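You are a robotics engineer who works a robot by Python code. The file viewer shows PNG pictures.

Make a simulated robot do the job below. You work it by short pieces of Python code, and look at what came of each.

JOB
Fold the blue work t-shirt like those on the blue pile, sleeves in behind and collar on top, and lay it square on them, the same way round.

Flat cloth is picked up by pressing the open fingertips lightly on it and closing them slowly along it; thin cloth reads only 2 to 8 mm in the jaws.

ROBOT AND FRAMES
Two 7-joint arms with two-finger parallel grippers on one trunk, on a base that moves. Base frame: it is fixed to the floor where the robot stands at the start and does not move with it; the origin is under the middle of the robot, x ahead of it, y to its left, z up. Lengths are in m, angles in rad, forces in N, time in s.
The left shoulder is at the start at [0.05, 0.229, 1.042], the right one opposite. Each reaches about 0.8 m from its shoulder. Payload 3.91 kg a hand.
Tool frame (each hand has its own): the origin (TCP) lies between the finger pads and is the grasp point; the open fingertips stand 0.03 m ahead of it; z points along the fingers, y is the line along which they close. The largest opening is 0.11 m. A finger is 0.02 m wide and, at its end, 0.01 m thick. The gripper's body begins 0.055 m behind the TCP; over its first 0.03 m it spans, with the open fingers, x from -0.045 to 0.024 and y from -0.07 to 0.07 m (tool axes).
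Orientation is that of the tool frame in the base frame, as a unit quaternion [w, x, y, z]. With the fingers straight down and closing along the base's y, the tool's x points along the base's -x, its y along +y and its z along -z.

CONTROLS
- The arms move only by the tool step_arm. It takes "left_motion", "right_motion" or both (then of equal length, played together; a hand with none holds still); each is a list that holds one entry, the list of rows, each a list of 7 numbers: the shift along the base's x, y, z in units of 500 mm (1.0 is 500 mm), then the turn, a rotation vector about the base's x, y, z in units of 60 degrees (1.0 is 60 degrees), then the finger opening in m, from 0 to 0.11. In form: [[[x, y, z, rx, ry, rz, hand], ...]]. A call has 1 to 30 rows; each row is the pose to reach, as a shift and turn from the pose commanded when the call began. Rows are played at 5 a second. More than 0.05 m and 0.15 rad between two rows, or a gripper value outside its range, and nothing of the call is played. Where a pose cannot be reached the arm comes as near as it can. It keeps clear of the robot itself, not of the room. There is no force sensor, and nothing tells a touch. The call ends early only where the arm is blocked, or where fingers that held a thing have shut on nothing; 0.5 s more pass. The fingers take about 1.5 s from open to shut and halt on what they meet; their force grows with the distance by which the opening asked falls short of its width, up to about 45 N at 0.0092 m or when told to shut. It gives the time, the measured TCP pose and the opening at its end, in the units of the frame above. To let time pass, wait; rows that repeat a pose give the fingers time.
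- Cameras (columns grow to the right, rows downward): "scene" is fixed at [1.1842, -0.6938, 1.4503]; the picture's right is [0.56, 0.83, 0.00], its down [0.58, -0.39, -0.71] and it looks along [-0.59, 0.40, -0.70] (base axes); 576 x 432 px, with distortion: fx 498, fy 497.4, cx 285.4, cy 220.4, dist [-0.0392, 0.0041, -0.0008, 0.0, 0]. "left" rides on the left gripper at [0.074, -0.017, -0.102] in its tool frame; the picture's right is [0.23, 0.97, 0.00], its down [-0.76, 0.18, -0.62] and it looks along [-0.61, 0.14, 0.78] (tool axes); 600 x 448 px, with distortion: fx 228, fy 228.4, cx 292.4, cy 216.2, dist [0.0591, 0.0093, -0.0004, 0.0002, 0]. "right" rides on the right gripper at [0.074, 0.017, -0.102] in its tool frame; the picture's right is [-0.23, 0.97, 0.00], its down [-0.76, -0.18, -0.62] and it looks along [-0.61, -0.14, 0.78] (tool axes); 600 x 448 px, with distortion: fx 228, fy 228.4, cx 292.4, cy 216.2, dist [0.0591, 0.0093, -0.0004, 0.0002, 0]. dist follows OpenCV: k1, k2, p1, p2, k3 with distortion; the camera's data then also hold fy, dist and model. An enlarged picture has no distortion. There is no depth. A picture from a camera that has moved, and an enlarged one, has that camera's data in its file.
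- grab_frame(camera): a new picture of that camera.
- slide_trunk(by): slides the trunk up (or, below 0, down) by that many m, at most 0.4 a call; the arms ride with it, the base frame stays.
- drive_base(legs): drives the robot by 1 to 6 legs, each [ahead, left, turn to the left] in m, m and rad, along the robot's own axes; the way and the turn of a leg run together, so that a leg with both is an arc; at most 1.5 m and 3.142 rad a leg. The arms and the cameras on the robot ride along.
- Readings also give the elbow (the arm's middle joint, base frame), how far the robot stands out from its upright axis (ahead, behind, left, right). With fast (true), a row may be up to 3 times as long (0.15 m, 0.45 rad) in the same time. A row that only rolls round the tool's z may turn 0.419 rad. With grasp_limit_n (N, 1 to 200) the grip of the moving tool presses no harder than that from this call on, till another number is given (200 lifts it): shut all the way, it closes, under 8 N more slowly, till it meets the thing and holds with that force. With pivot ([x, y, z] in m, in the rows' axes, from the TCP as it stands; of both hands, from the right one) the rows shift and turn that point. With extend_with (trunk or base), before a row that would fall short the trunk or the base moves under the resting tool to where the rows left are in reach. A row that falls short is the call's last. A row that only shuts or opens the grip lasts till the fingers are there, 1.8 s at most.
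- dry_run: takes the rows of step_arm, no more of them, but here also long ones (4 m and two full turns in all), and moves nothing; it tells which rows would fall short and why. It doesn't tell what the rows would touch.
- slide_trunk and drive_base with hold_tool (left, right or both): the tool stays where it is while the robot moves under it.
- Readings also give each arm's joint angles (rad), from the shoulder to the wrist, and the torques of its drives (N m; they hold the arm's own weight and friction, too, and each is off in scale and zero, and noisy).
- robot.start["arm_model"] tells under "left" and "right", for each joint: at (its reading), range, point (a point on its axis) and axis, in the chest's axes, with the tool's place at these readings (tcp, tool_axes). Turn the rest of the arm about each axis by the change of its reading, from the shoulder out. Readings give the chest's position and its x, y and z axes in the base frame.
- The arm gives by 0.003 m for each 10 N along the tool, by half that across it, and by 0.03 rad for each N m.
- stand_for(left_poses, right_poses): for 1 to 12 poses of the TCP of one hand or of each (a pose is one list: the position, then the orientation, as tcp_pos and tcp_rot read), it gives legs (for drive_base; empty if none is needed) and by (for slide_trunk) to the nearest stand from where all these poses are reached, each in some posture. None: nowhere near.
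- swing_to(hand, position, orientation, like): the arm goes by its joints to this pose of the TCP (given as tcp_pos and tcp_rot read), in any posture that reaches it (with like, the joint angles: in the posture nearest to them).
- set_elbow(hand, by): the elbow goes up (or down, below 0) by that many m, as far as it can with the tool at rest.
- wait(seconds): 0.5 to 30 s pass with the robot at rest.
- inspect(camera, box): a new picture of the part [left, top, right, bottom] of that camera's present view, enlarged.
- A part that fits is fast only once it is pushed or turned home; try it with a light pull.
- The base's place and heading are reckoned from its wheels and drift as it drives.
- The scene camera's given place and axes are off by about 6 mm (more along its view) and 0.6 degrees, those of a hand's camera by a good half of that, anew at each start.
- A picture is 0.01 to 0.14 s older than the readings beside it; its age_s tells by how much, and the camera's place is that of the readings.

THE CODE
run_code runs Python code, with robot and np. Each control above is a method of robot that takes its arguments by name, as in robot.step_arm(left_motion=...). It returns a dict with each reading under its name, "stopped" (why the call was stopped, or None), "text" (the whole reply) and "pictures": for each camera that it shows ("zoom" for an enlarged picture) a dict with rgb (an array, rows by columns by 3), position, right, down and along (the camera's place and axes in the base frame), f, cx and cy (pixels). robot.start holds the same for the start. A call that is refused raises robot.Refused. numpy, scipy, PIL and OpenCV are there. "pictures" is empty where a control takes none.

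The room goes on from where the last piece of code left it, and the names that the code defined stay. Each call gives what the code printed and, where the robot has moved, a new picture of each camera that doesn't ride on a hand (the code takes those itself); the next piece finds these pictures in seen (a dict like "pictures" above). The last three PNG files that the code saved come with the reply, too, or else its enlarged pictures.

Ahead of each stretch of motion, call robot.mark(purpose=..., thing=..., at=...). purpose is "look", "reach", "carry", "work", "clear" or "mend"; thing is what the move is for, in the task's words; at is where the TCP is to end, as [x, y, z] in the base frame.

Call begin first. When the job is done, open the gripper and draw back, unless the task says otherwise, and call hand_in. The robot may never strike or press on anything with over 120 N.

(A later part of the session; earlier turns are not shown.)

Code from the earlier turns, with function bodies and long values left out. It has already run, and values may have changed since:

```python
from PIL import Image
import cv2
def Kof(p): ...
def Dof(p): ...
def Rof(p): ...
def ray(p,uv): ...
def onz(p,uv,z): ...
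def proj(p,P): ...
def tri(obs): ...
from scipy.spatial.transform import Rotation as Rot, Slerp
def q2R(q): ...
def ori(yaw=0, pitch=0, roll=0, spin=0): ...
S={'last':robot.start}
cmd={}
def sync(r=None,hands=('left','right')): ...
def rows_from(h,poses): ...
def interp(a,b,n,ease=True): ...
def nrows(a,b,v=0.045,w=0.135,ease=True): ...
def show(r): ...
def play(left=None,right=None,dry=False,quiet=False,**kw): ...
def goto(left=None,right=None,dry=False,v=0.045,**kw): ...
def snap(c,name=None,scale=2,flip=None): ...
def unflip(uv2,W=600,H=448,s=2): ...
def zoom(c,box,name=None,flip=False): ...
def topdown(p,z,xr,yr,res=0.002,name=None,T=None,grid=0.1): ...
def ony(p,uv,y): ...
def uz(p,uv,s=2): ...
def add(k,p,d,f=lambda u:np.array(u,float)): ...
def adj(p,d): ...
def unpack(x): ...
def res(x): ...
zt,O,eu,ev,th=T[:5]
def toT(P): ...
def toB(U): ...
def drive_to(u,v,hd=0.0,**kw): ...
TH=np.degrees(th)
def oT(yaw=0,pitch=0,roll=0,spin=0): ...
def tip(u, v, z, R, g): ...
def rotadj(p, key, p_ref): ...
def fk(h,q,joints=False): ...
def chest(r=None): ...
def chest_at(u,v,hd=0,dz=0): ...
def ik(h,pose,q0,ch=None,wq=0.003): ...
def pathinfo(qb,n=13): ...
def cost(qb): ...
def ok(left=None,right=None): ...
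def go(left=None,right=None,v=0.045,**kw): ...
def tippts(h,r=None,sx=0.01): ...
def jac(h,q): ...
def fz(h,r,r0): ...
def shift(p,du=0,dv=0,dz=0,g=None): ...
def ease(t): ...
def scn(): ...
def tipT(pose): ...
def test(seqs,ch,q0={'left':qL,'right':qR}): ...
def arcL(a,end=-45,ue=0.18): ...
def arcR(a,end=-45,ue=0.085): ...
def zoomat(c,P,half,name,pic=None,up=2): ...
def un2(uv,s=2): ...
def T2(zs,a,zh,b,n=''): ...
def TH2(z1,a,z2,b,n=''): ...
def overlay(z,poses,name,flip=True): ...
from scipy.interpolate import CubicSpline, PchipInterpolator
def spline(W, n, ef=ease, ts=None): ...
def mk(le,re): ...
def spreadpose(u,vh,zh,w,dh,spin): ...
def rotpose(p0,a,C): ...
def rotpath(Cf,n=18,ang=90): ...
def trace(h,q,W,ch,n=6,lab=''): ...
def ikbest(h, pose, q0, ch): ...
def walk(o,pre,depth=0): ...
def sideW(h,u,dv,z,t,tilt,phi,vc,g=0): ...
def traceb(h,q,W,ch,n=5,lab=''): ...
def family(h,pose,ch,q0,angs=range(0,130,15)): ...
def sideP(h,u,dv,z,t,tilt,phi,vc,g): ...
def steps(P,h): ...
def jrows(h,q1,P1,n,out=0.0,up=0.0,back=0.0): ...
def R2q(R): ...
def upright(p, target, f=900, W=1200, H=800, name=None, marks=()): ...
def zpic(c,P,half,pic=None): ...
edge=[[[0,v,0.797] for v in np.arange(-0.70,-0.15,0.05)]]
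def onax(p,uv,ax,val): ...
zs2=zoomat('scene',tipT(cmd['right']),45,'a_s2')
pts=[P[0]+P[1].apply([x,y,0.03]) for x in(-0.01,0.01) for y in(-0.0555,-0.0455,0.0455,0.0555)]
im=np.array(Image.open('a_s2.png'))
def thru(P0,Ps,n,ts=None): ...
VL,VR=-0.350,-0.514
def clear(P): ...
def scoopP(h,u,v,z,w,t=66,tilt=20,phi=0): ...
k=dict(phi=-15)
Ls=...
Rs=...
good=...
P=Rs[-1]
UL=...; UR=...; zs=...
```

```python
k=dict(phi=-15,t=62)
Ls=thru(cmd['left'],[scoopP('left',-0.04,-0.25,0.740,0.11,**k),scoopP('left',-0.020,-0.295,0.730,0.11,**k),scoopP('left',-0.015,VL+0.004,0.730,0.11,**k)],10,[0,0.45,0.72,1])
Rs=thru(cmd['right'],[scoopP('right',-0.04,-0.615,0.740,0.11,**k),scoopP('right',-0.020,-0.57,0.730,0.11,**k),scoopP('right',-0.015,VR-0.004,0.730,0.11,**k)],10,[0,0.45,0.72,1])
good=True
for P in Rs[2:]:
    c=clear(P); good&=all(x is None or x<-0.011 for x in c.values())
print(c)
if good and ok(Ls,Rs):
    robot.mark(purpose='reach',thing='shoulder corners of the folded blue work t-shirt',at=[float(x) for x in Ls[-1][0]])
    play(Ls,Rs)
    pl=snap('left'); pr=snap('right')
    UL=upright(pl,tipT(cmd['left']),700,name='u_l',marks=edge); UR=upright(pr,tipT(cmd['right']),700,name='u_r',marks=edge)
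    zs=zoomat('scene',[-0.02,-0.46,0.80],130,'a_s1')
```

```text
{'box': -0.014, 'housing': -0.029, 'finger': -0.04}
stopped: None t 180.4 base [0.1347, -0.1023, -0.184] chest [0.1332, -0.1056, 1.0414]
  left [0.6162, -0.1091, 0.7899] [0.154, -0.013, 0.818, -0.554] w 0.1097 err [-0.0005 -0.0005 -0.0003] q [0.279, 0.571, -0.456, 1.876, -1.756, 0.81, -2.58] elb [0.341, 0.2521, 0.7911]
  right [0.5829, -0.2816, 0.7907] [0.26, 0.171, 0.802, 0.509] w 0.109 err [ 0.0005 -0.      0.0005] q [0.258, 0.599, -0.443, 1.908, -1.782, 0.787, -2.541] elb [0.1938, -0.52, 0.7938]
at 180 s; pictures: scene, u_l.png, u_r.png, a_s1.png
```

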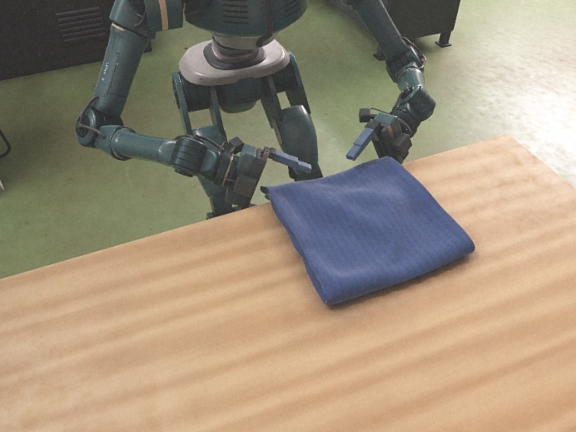

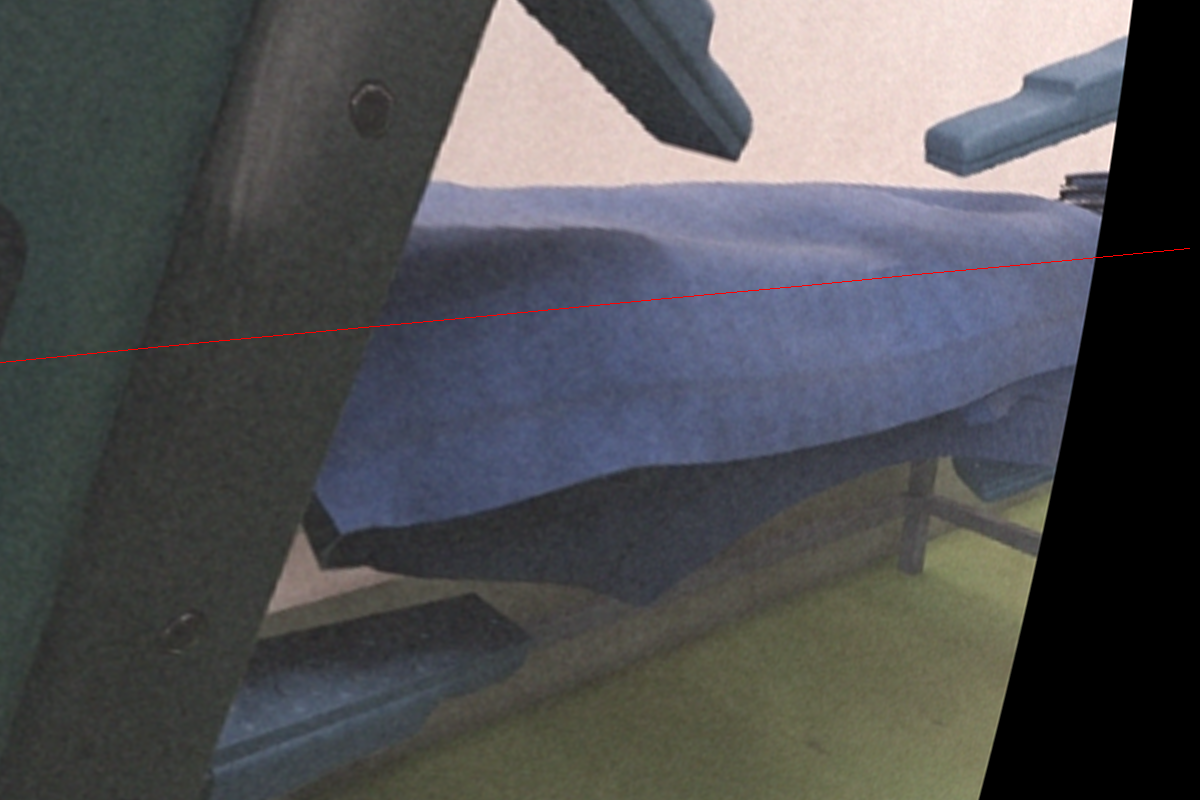

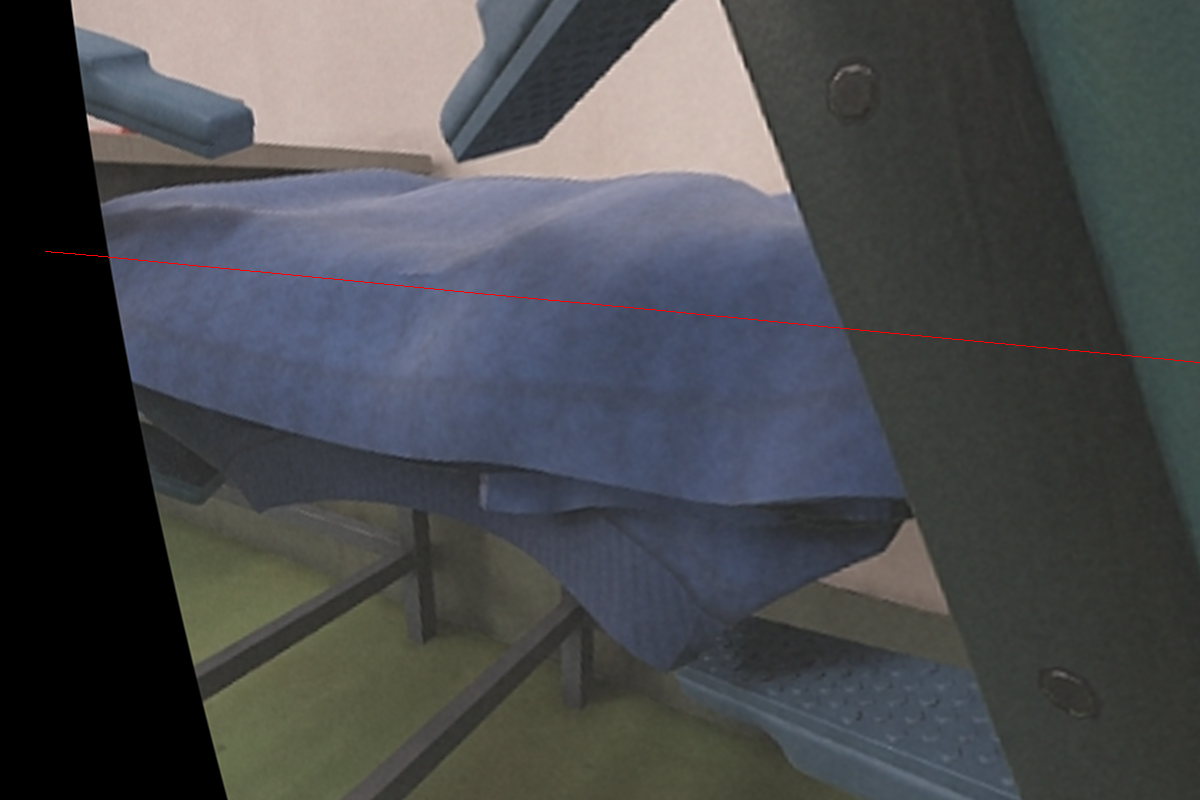

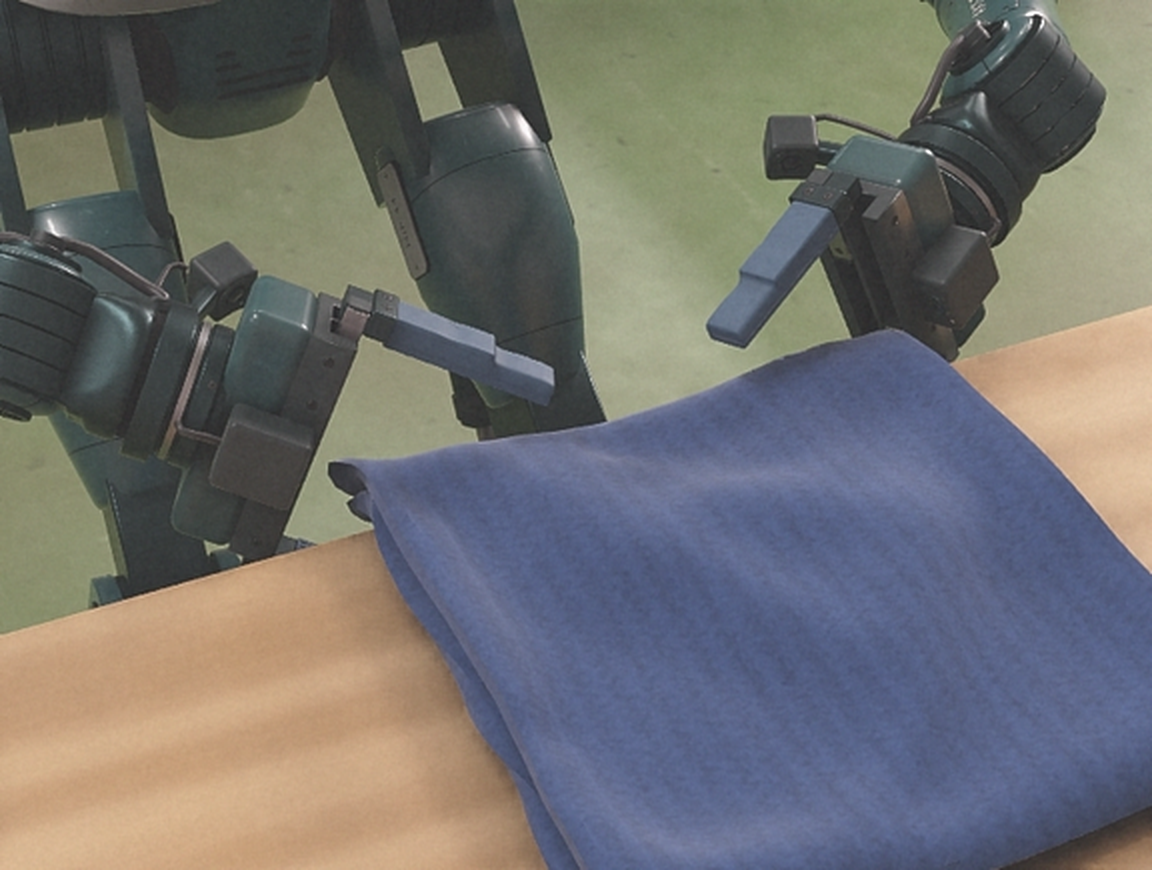

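```python
def scoop(h,V):
    s=1 if h=='right' else -1
    return thru(cmd[h],[scoopP(h,-0.011,V,0.750,0.092,t=62,phi=-15),scoopP(h,-0.020,V,0.763,0.078,t=63,phi=-14),scoopP(h,-0.021,V,0.780,0.058,t=65,phi=-10,tilt=18),scoopP(h,-0.021,V,0.795,0.04,t=67,phi=-6,tilt=15)],10,[0,0.3,0.55,0.78,1])
Ls=scoop('left',VL-0.002); Rs=scoop('right',VR)
for P in Rs: print(tipT(P).round(3),round(P[2],3),clear(P))
if ok(Ls,Rs):
    play(Ls,Rs)
    pl=snap('left'); pr=snap('right')
    UL=upright(pl,tipT(cmd['left']),700,name='u_l'); UR=upright(pr,tipT(cmd['right']),700,name='u_r')
    zs=zoomat('scene',[-0.02,-0.46,0.80],130,'a_s1')
```

```text
[-0.017 -0.495  0.782] 0.106 {'box': -0.012, 'housing': -0.027, 'finger': -0.034}
[-0.015 -0.495  0.786] 0.101 {'box': None, 'housing': -0.025, 'finger': -0.026}
[-0.014 -0.495  0.79 ] 0.095 {'box': None, 'housing': -0.024, 'finger': -0.017}
[-0.016 -0.496  0.794] 0.088 {'box': None, 'housing': -0.025, 'finger': -0.01}
[-0.022 -0.498  0.797] 0.081 {'box': None, 'housing': -0.03, 'finger': -0.009}
[-0.022 -0.5    0.801] 0.072 {'box': None, 'housing': -0.031, 'finger': -0.011}
[-0.022 -0.503  0.806] 0.061 {'box': None, 'housing': -0.03, 'finger': -0.011}
[-0.021 -0.506  0.81 ] 0.052 {'box': None, 'housing': -0.03, 'finger': -0.011}
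[-0.021 -0.507  0.813] 0.045 {'box': None, 'housing': -0.029, 'finger': -0.011}
[-0.021 -0.508  0.814] 0.04 {'box': None, 'housing': -0.029, 'finger': -0.011}
stopped: None t 182.9 base [0.1347, -0.1023, -0.184] chest [0.1332, -0.1055, 1.0413]
  left [0.6192, -0.096, 0.8223] [0.092, -0.04, 0.793, -0.601] w 0.0403 err [-0.     -0.0001  0.0003] q [0.304, 0.585, -0.384, 1.855, -1.545, 0.888, -2.573] elb [0.3479, 0.2561, 0.796]
  right [0.5802, -0.296, 0.8214] [0.211, 0.193, 0.769, 0.571] w 0.0396 err [ 0.0006  0.0003 -0.0006] q [0.267, 0.614, -0.363, 1.885, -1.548, 0.853, -2.566] elb [0.1949, -0.525, 0.7979]
at 185 s; pictures: scene, u_l.png, u_r.png, a_s1.png
```

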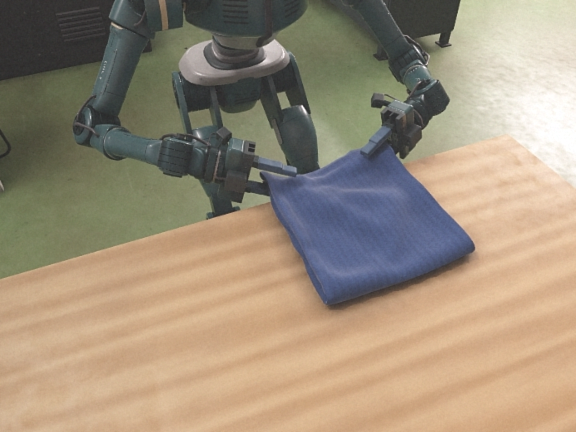

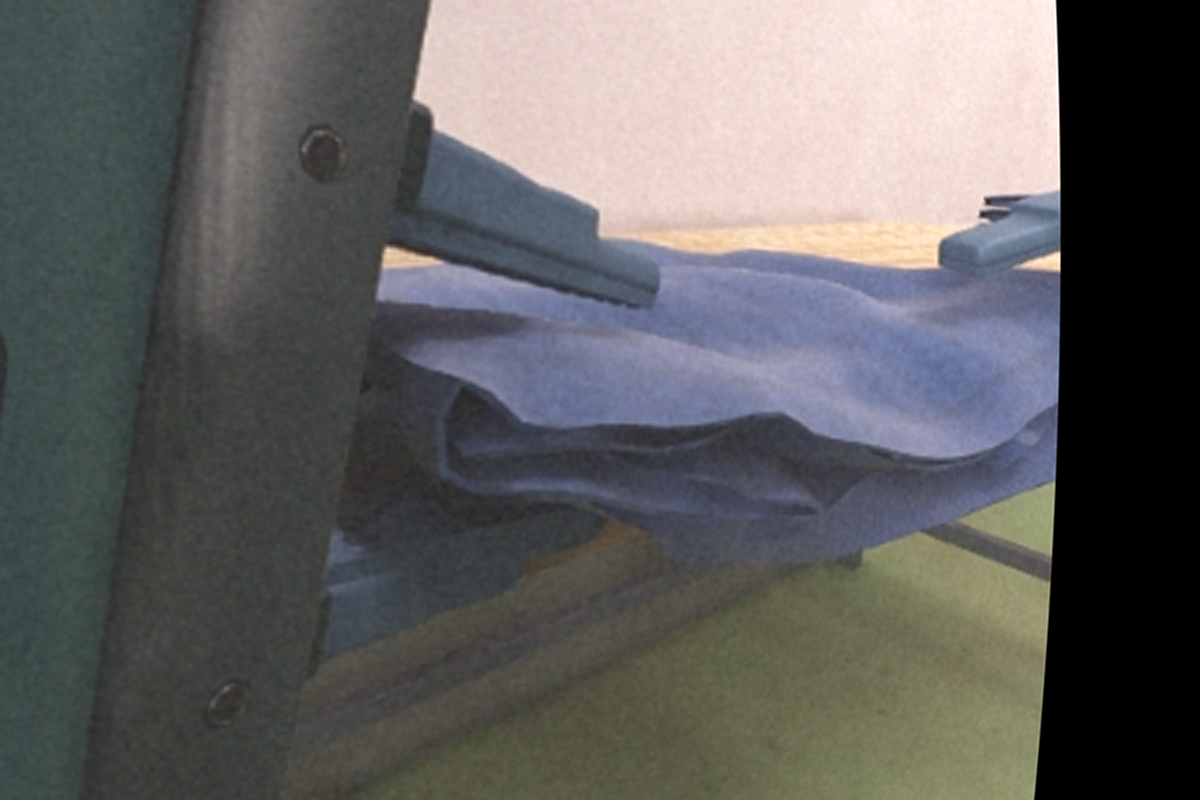

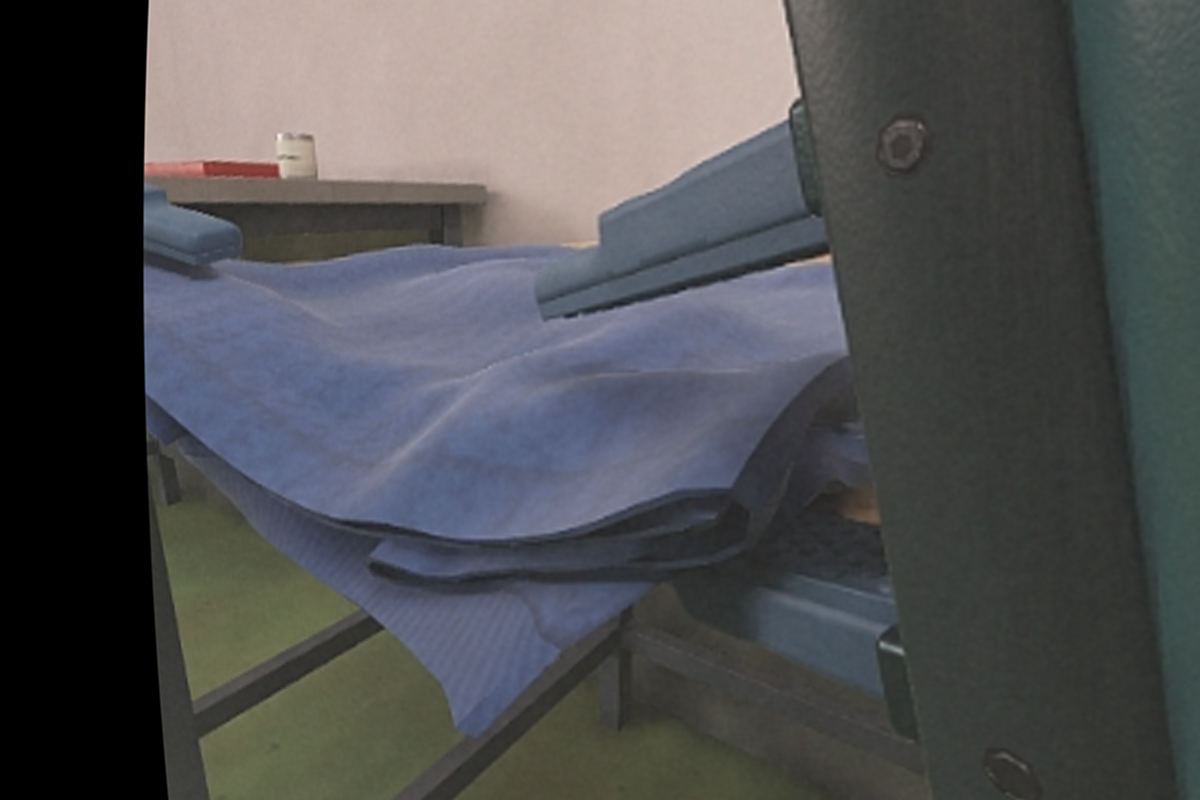

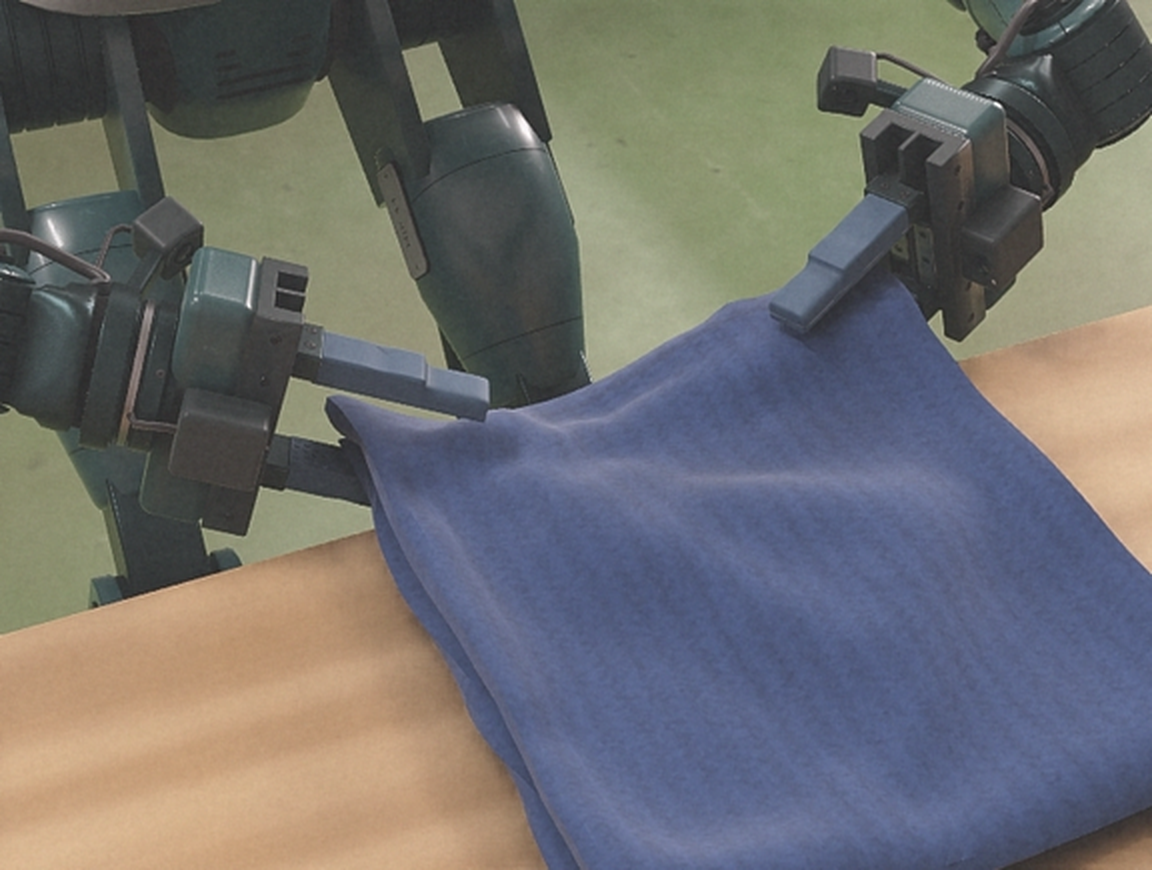

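```python
def cP(h,u,v,z,t,tilt,phi,g):
    s=1 if h=='right' else -1
    return tip(u,v,z,oT(s*t,90-tilt,0,-s*(90+phi)),g)
GL,GR=-0.353,-0.512
Ls=interp(cmd['left'],cP('left',-0.021,GL,0.806,68,12,-3,0.0),5,False); Rs=interp(cmd['right'],cP('right',-0.021,GR,0.806,68,12,-3,0.0),5,False)
Ls+=[Ls[-1]]*2; Rs+=[Rs[-1]]*2
print(clear(Rs[-1]))
if ok(Ls,Rs):
    play(Ls,Rs)
    pl=snap('left'); pr=snap('right')
    UL=upright(pl,tipT(cmd['left']),700,name='u_l'); UR=upright(pr,tipT(cmd['right']),700,name='u_r')
    zs=zoomat('scene',[0.1,-0.43,0.80],140,'a_s1')
    im=topdown(zs,0.808,(-0.12,0.33),(-0.66,-0.21),0.0005,'a_td',T=toB,grid=0.05)
    Image.open('u_l.png').save('u_l.png');Image.open('u_r.png').save('u_r.png')
```

```text
{'box': None, 'housing': -0.029, 'finger': -0.011}
stopped: None t 189.2 base [0.1347, -0.1023, -0.184] chest [0.1331, -0.1055, 1.0414]
  left [0.6205, -0.0911, 0.8122] [0.074, -0.055, 0.776, -0.624] w 0.0079 err [ 0.0001 -0.0001 -0.    ] q [0.267, 0.56, -0.351, 1.806, -1.454, 0.894, -2.651] elb [0.3391, 0.251, 0.7889]
  right [0.5791, -0.3005, 0.8123] [0.195, 0.203, 0.751, 0.598] w 0.0072 err [ 0.0001 -0.0002  0.0001] q [0.236, 0.588, -0.332, 1.834, -1.449, 0.867, -2.646] elb [0.1899, -0.5181, 0.7919]
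at 191 s; pictures: scene, a_td.png, u_l.png, u_r.png
```

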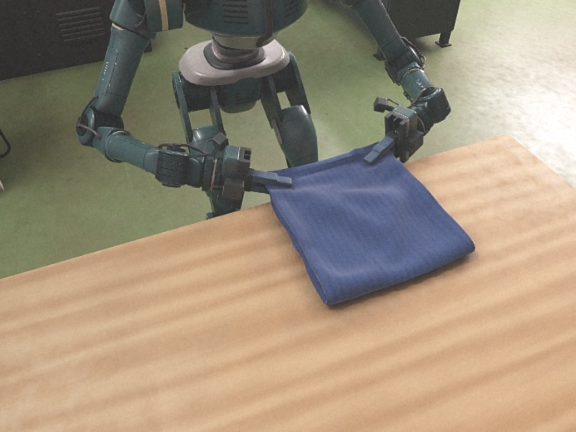

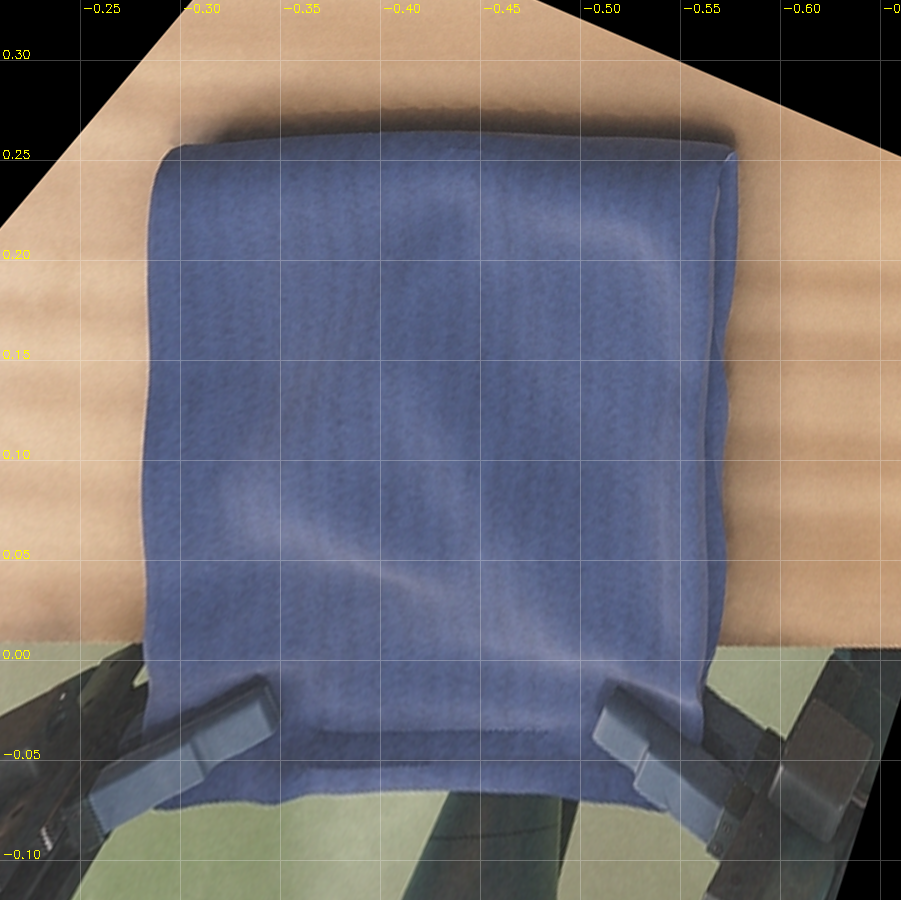

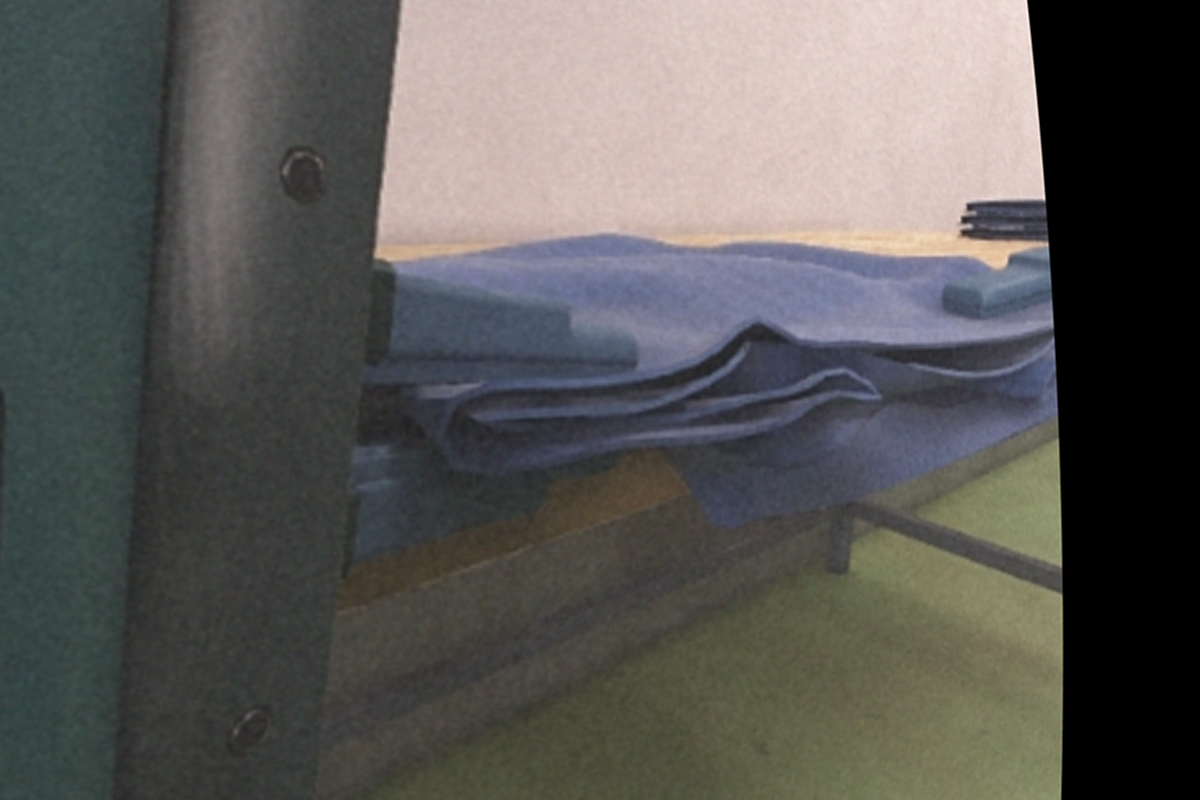

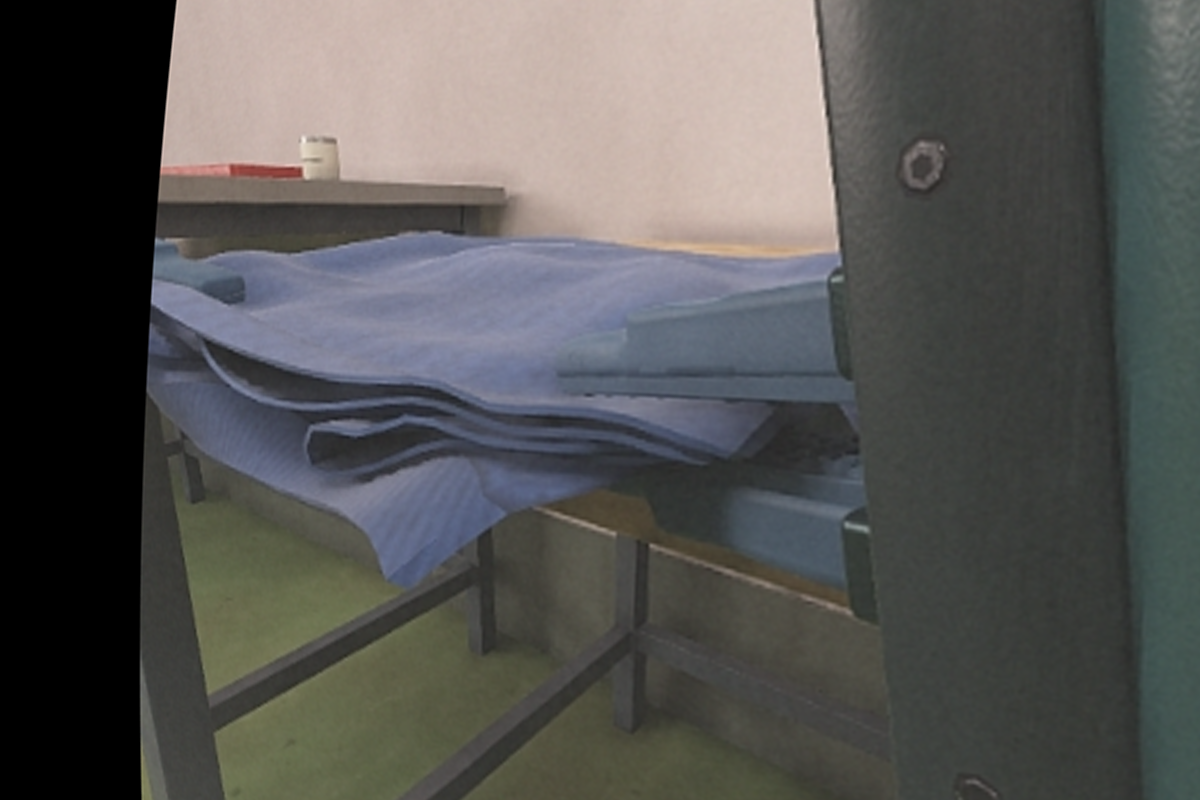

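```python
def flipP(h,u,vc,z,phi,t=68,tilt=0,dv=0.0795,g=0.0):
    s=1 if h=='right' else -1
    R=Rot.from_rotvec(np.radians(phi)*ev)*oT(s*t,90,0,-s*90)
    if tilt:
        f=R.apply([0,0,1.]); ax=np.cross([0,0,1.],f); ax/=np.linalg.norm(ax); R=Rot.from_rotvec(np.radians(tilt)*ax)*R
    return tip(u,vc-s*dv,z,R,g)
vc=(GL+GR)/2
def liftpath(h):
    W=[(-0.005,0.86,24,7),(0.03,0.95,52,2),(0.05,1.06,75,0),(0.03,1.16,88,0),(-0.06,1.19,90,0),(-0.19,1.19,90,0)]
    return thru(cmd[h],[flipP(h,u,vc,z,ph,tilt=tl) for u,z,ph,tl in W],28,[0,0.14,0.31,0.48,0.65,0.81,1])
Ls=liftpath('left'); Rs=liftpath('right')
print(steps(Ls,'left'),steps(Rs,'right'))
for h,P in (('left',Ls),('right',Rs)):
    q=np.array(S['last'][h+'_joint angles'])
    for i,p in enumerate(P):
        q,e=ik(h,p,q,chest())
        if i%5==2 and h=='right': print(h,i,tipT(p).round(3),q.round(2),round(e,4),clear(p))
if ok(Ls,Rs):
    robot.mark(purpose='carry',thing='folded blue work t-shirt',at=[float(x) for x in Ls[-1][0]])
    play(Ls,Rs)
    pl=snap('left','a_left'); pr=snap('right','a_right')
    zs=zoomat('scene',[-0.19,-0.43,1.0],150,'a_s1')
```

```text
(np.float64(0.032), 0.114) (np.float64(0.032), 0.114)
right 2 [-0.015 -0.512  0.828] [ 0.31  0.62 -0.36  1.86 -1.48  0.89 -2.35] 0.0 {'box': None, 'housing': -0.033, 'finger': None}
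right 7 [ 0.014 -0.512  0.907] [ 0.63  0.64 -0.42  1.78 -1.45  1.07 -1.66] 0.0 {'box': None, 'housing': None, 'finger': None}
right 12 [ 0.049 -0.512  1.043] [ 1.13  0.54 -0.5   1.43 -1.3   1.39 -1.06] 0.0 {'box': None, 'housing': None, 'finger': None}
right 17 [ 0.02  -0.512  1.169] [ 1.47  0.47 -0.53  1.25 -1.18  1.58 -0.64] 0.0 {'box': None, 'housing': None, 'finger': None}
right 22 [-0.104 -0.512  1.19 ] [ 1.39  0.64 -0.43  1.74 -1.07  1.49 -0.26] 0.0 {'box': None, 'housing': None, 'finger': None}
right 27 [-0.19  -0.512  1.19 ] [ 1.36  0.74 -0.34  2.03 -0.99  1.41 -0.04] 0.0 {'box': None, 'housing': None, 'finger': None}
stopped: None t 200.0 base [0.1347, -0.1023, -0.184] chest [0.1333, -0.1055, 1.0409]
  left [0.4658, -0.0596, 1.2006] [-0.432, -0.527, 0.639, -0.356] w 0.0077 err [ 0.0002  0.0001 -0.0006] q [1.358, 0.696, -0.337, 2.016, -1.004, 1.422, -0.051] elb [0.4951, 0.2589, 1.008]
  right [0.4247, -0.2705, 1.2008] [-0.356, 0.642, 0.525, 0.431] w 0.0072 err [ 0.0008 -0.0002 -0.0004] q [1.354, 0.723, -0.323, 2.033, -1.004, 1.421, -0.026] elb [0.337, -0.5789, 1.0091]
at 201 s; pictures: scene, a_left.png, a_right.png, a_s1.png
```

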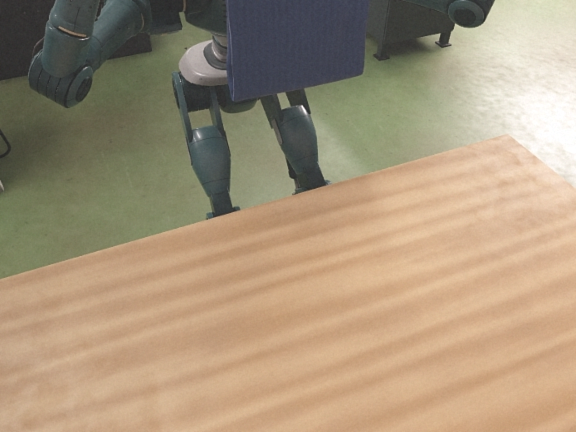

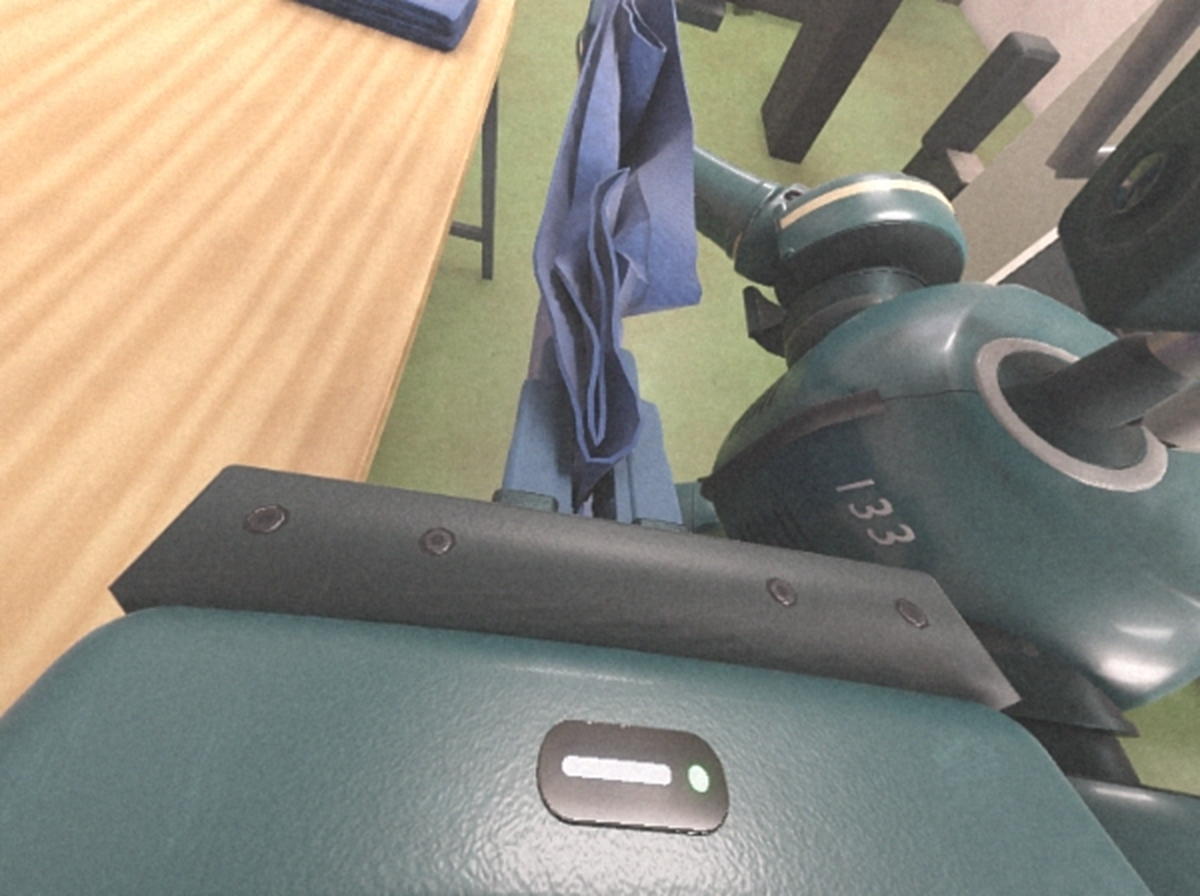

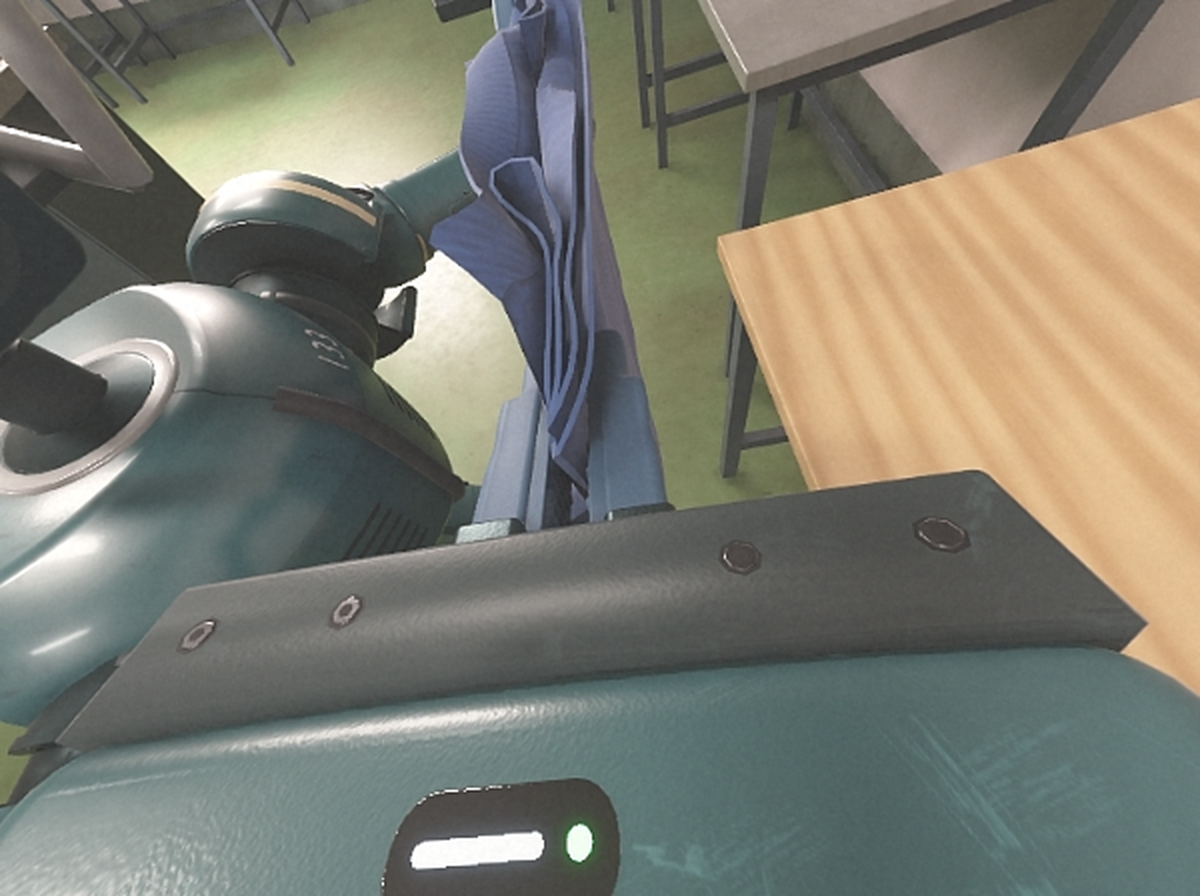

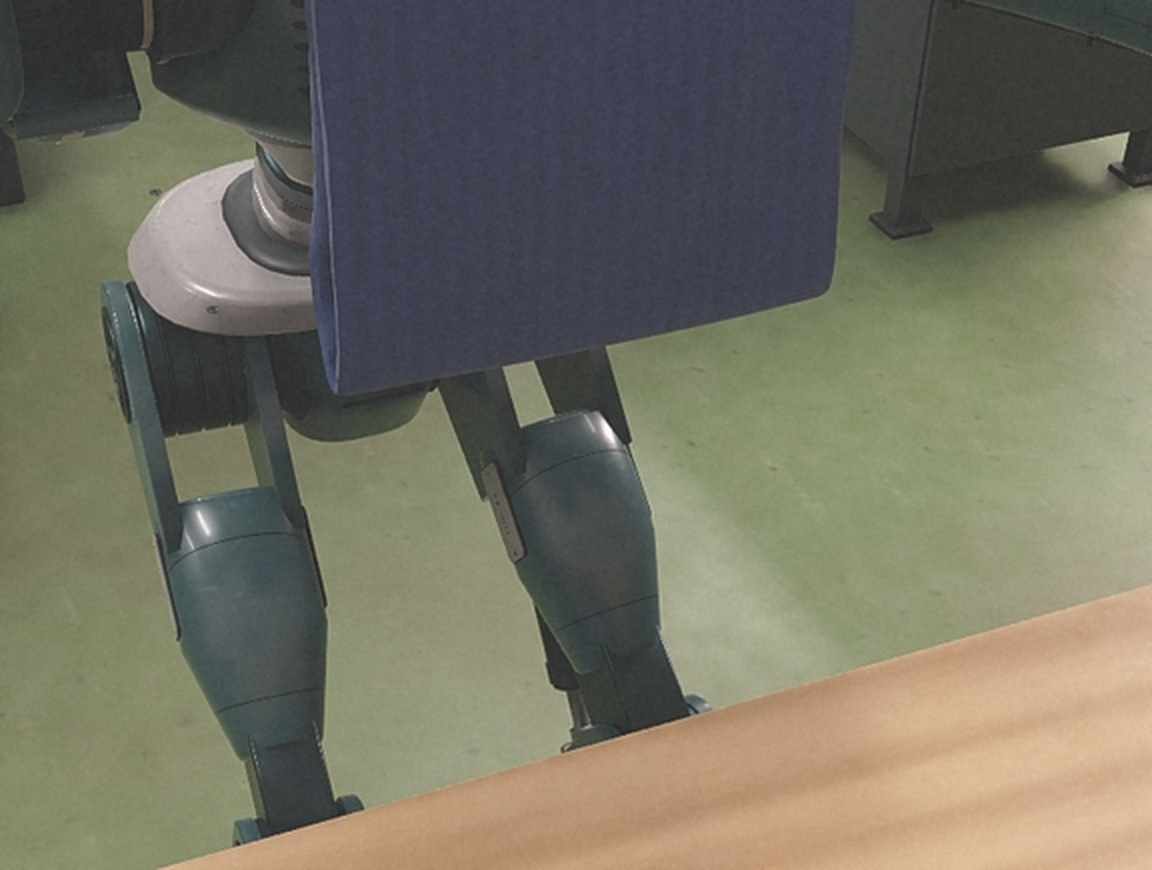

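```python
show(S['last'])
for h in ('left','right'): print(h,tipT(cmd[h]).round(4))
print('fold corners on plane u=-0.19:',onax(zs,(336/2,396/2),0,-0.19).round(3),onax(zs,(830/2,293/2),0,-0.19).round(3))
pl=snap('left'); 
print('pile corner from the left camera',toT(onz(pl,[(448/2,52/2)],0.80)[0]).round(3))
ps=snap('scene','a_scene')
```

```text
stopped: None t 200.0 base [0.1347, -0.1023, -0.184] chest [0.1333, -0.1055, 1.0409]
  left [0.4658, -0.0596, 1.2006] [-0.432, -0.527, 0.639, -0.356] w 0.0077 err [ 0.0002  0.0001 -0.0006] q [1.358, 0.696, -0.337, 2.016, -1.004, 1.422, -0.051] elb [0.4951, 0.2589, 1.008]
  right [0.4247, -0.2705, 1.2008] [-0.356, 0.642, 0.525, 0.431] w 0.0072 err [ 0.0008 -0.0002 -0.0004] q [1.354, 0.723, -0.323, 2.033, -1.004, 1.421, -0.026] elb [0.337, -0.5789, 1.0091]
left [-0.19  -0.353  1.19 ]
right [-0.19  -0.512  1.19 ]
fold corners on plane u=-0.19: [-0.19  -0.565  0.908] [-0.19  -0.272  0.902]
pile corner from the left camera [ 0.092 -1.352  0.8  ]
at 201 s; pictures: a_scene.png
```

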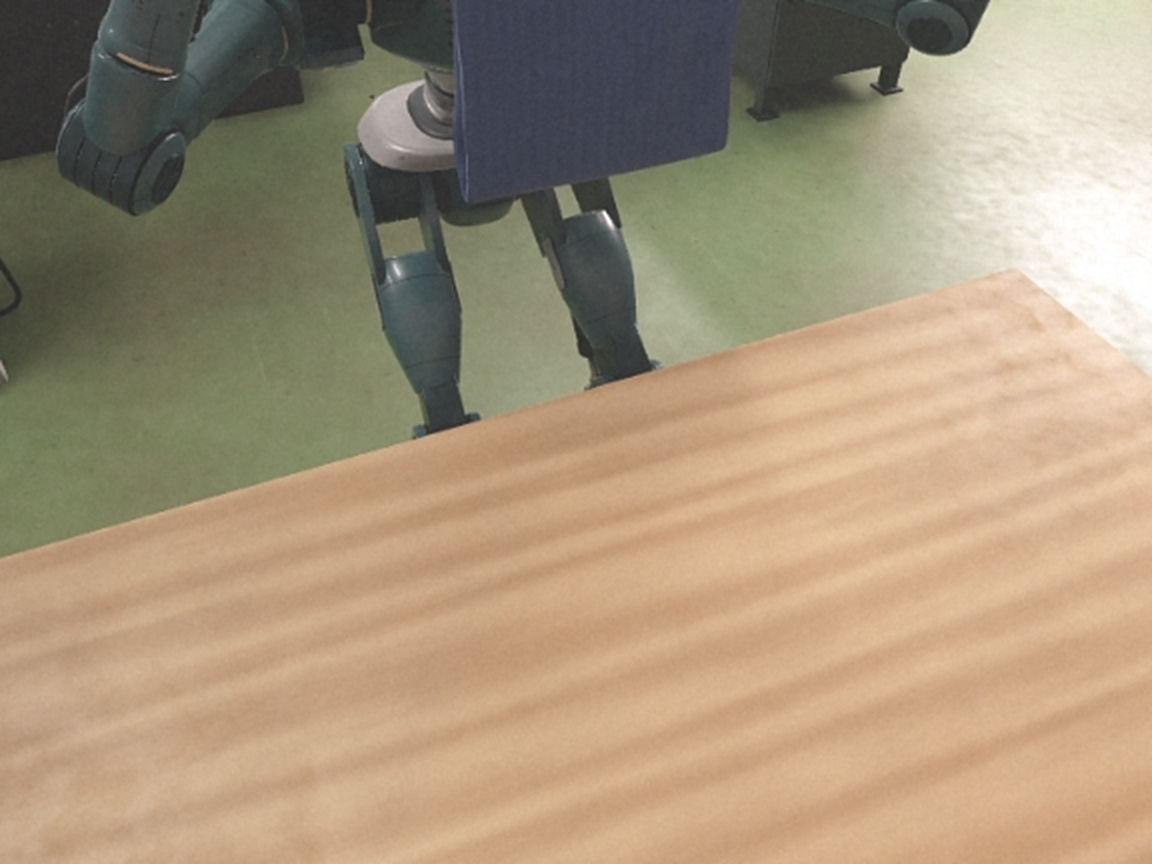

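```python
robot.mark(purpose='carry',thing='folded blue work t-shirt (to the blue pile)',at=[float(x) for x in toB([0.09,-1.42,1.2])])
r=drive_to(-0.23,-1.527,0)
for h in ('left','right'): print(h,tipT(cmd[h]).round(4))
pl=snap('left','a_left'); pr=snap('right','a_right')
```

```text
stopped: stopped in leg 1: the robot was blocked (the scanner: something stands in the base's way); the commanded pose is now the measured one t 215.2 base [0.1999, -1.2186, -0.16] chest [0.2004, -1.2225, 1.041]
  left [0.5318, -1.1702, 1.2005] [-0.428, -0.534, 0.634, -0.361] w 0.0077 err [0. 0. 0.] q [1.356, 0.696, -0.337, 2.016, -1.004, 1.424, -0.052] elb [0.5541, -0.851, 1.0081]
  right [0.4949, -1.3813, 1.2005] [-0.361, 0.635, 0.532, 0.427] w 0.0072 err [0. 0. 0.] q [1.354, 0.723, -0.323, 2.035, -1.002, 1.421, -0.026] elb [0.4142, -1.691, 1.009]
base in T [-0.226 -1.514  0.   ] 2.02
left [ 0.0912 -1.4295  1.1893]
right [ 0.0946 -1.5881  1.1893]
at 215 s; pictures: scene, a_left.png, a_right.png
```

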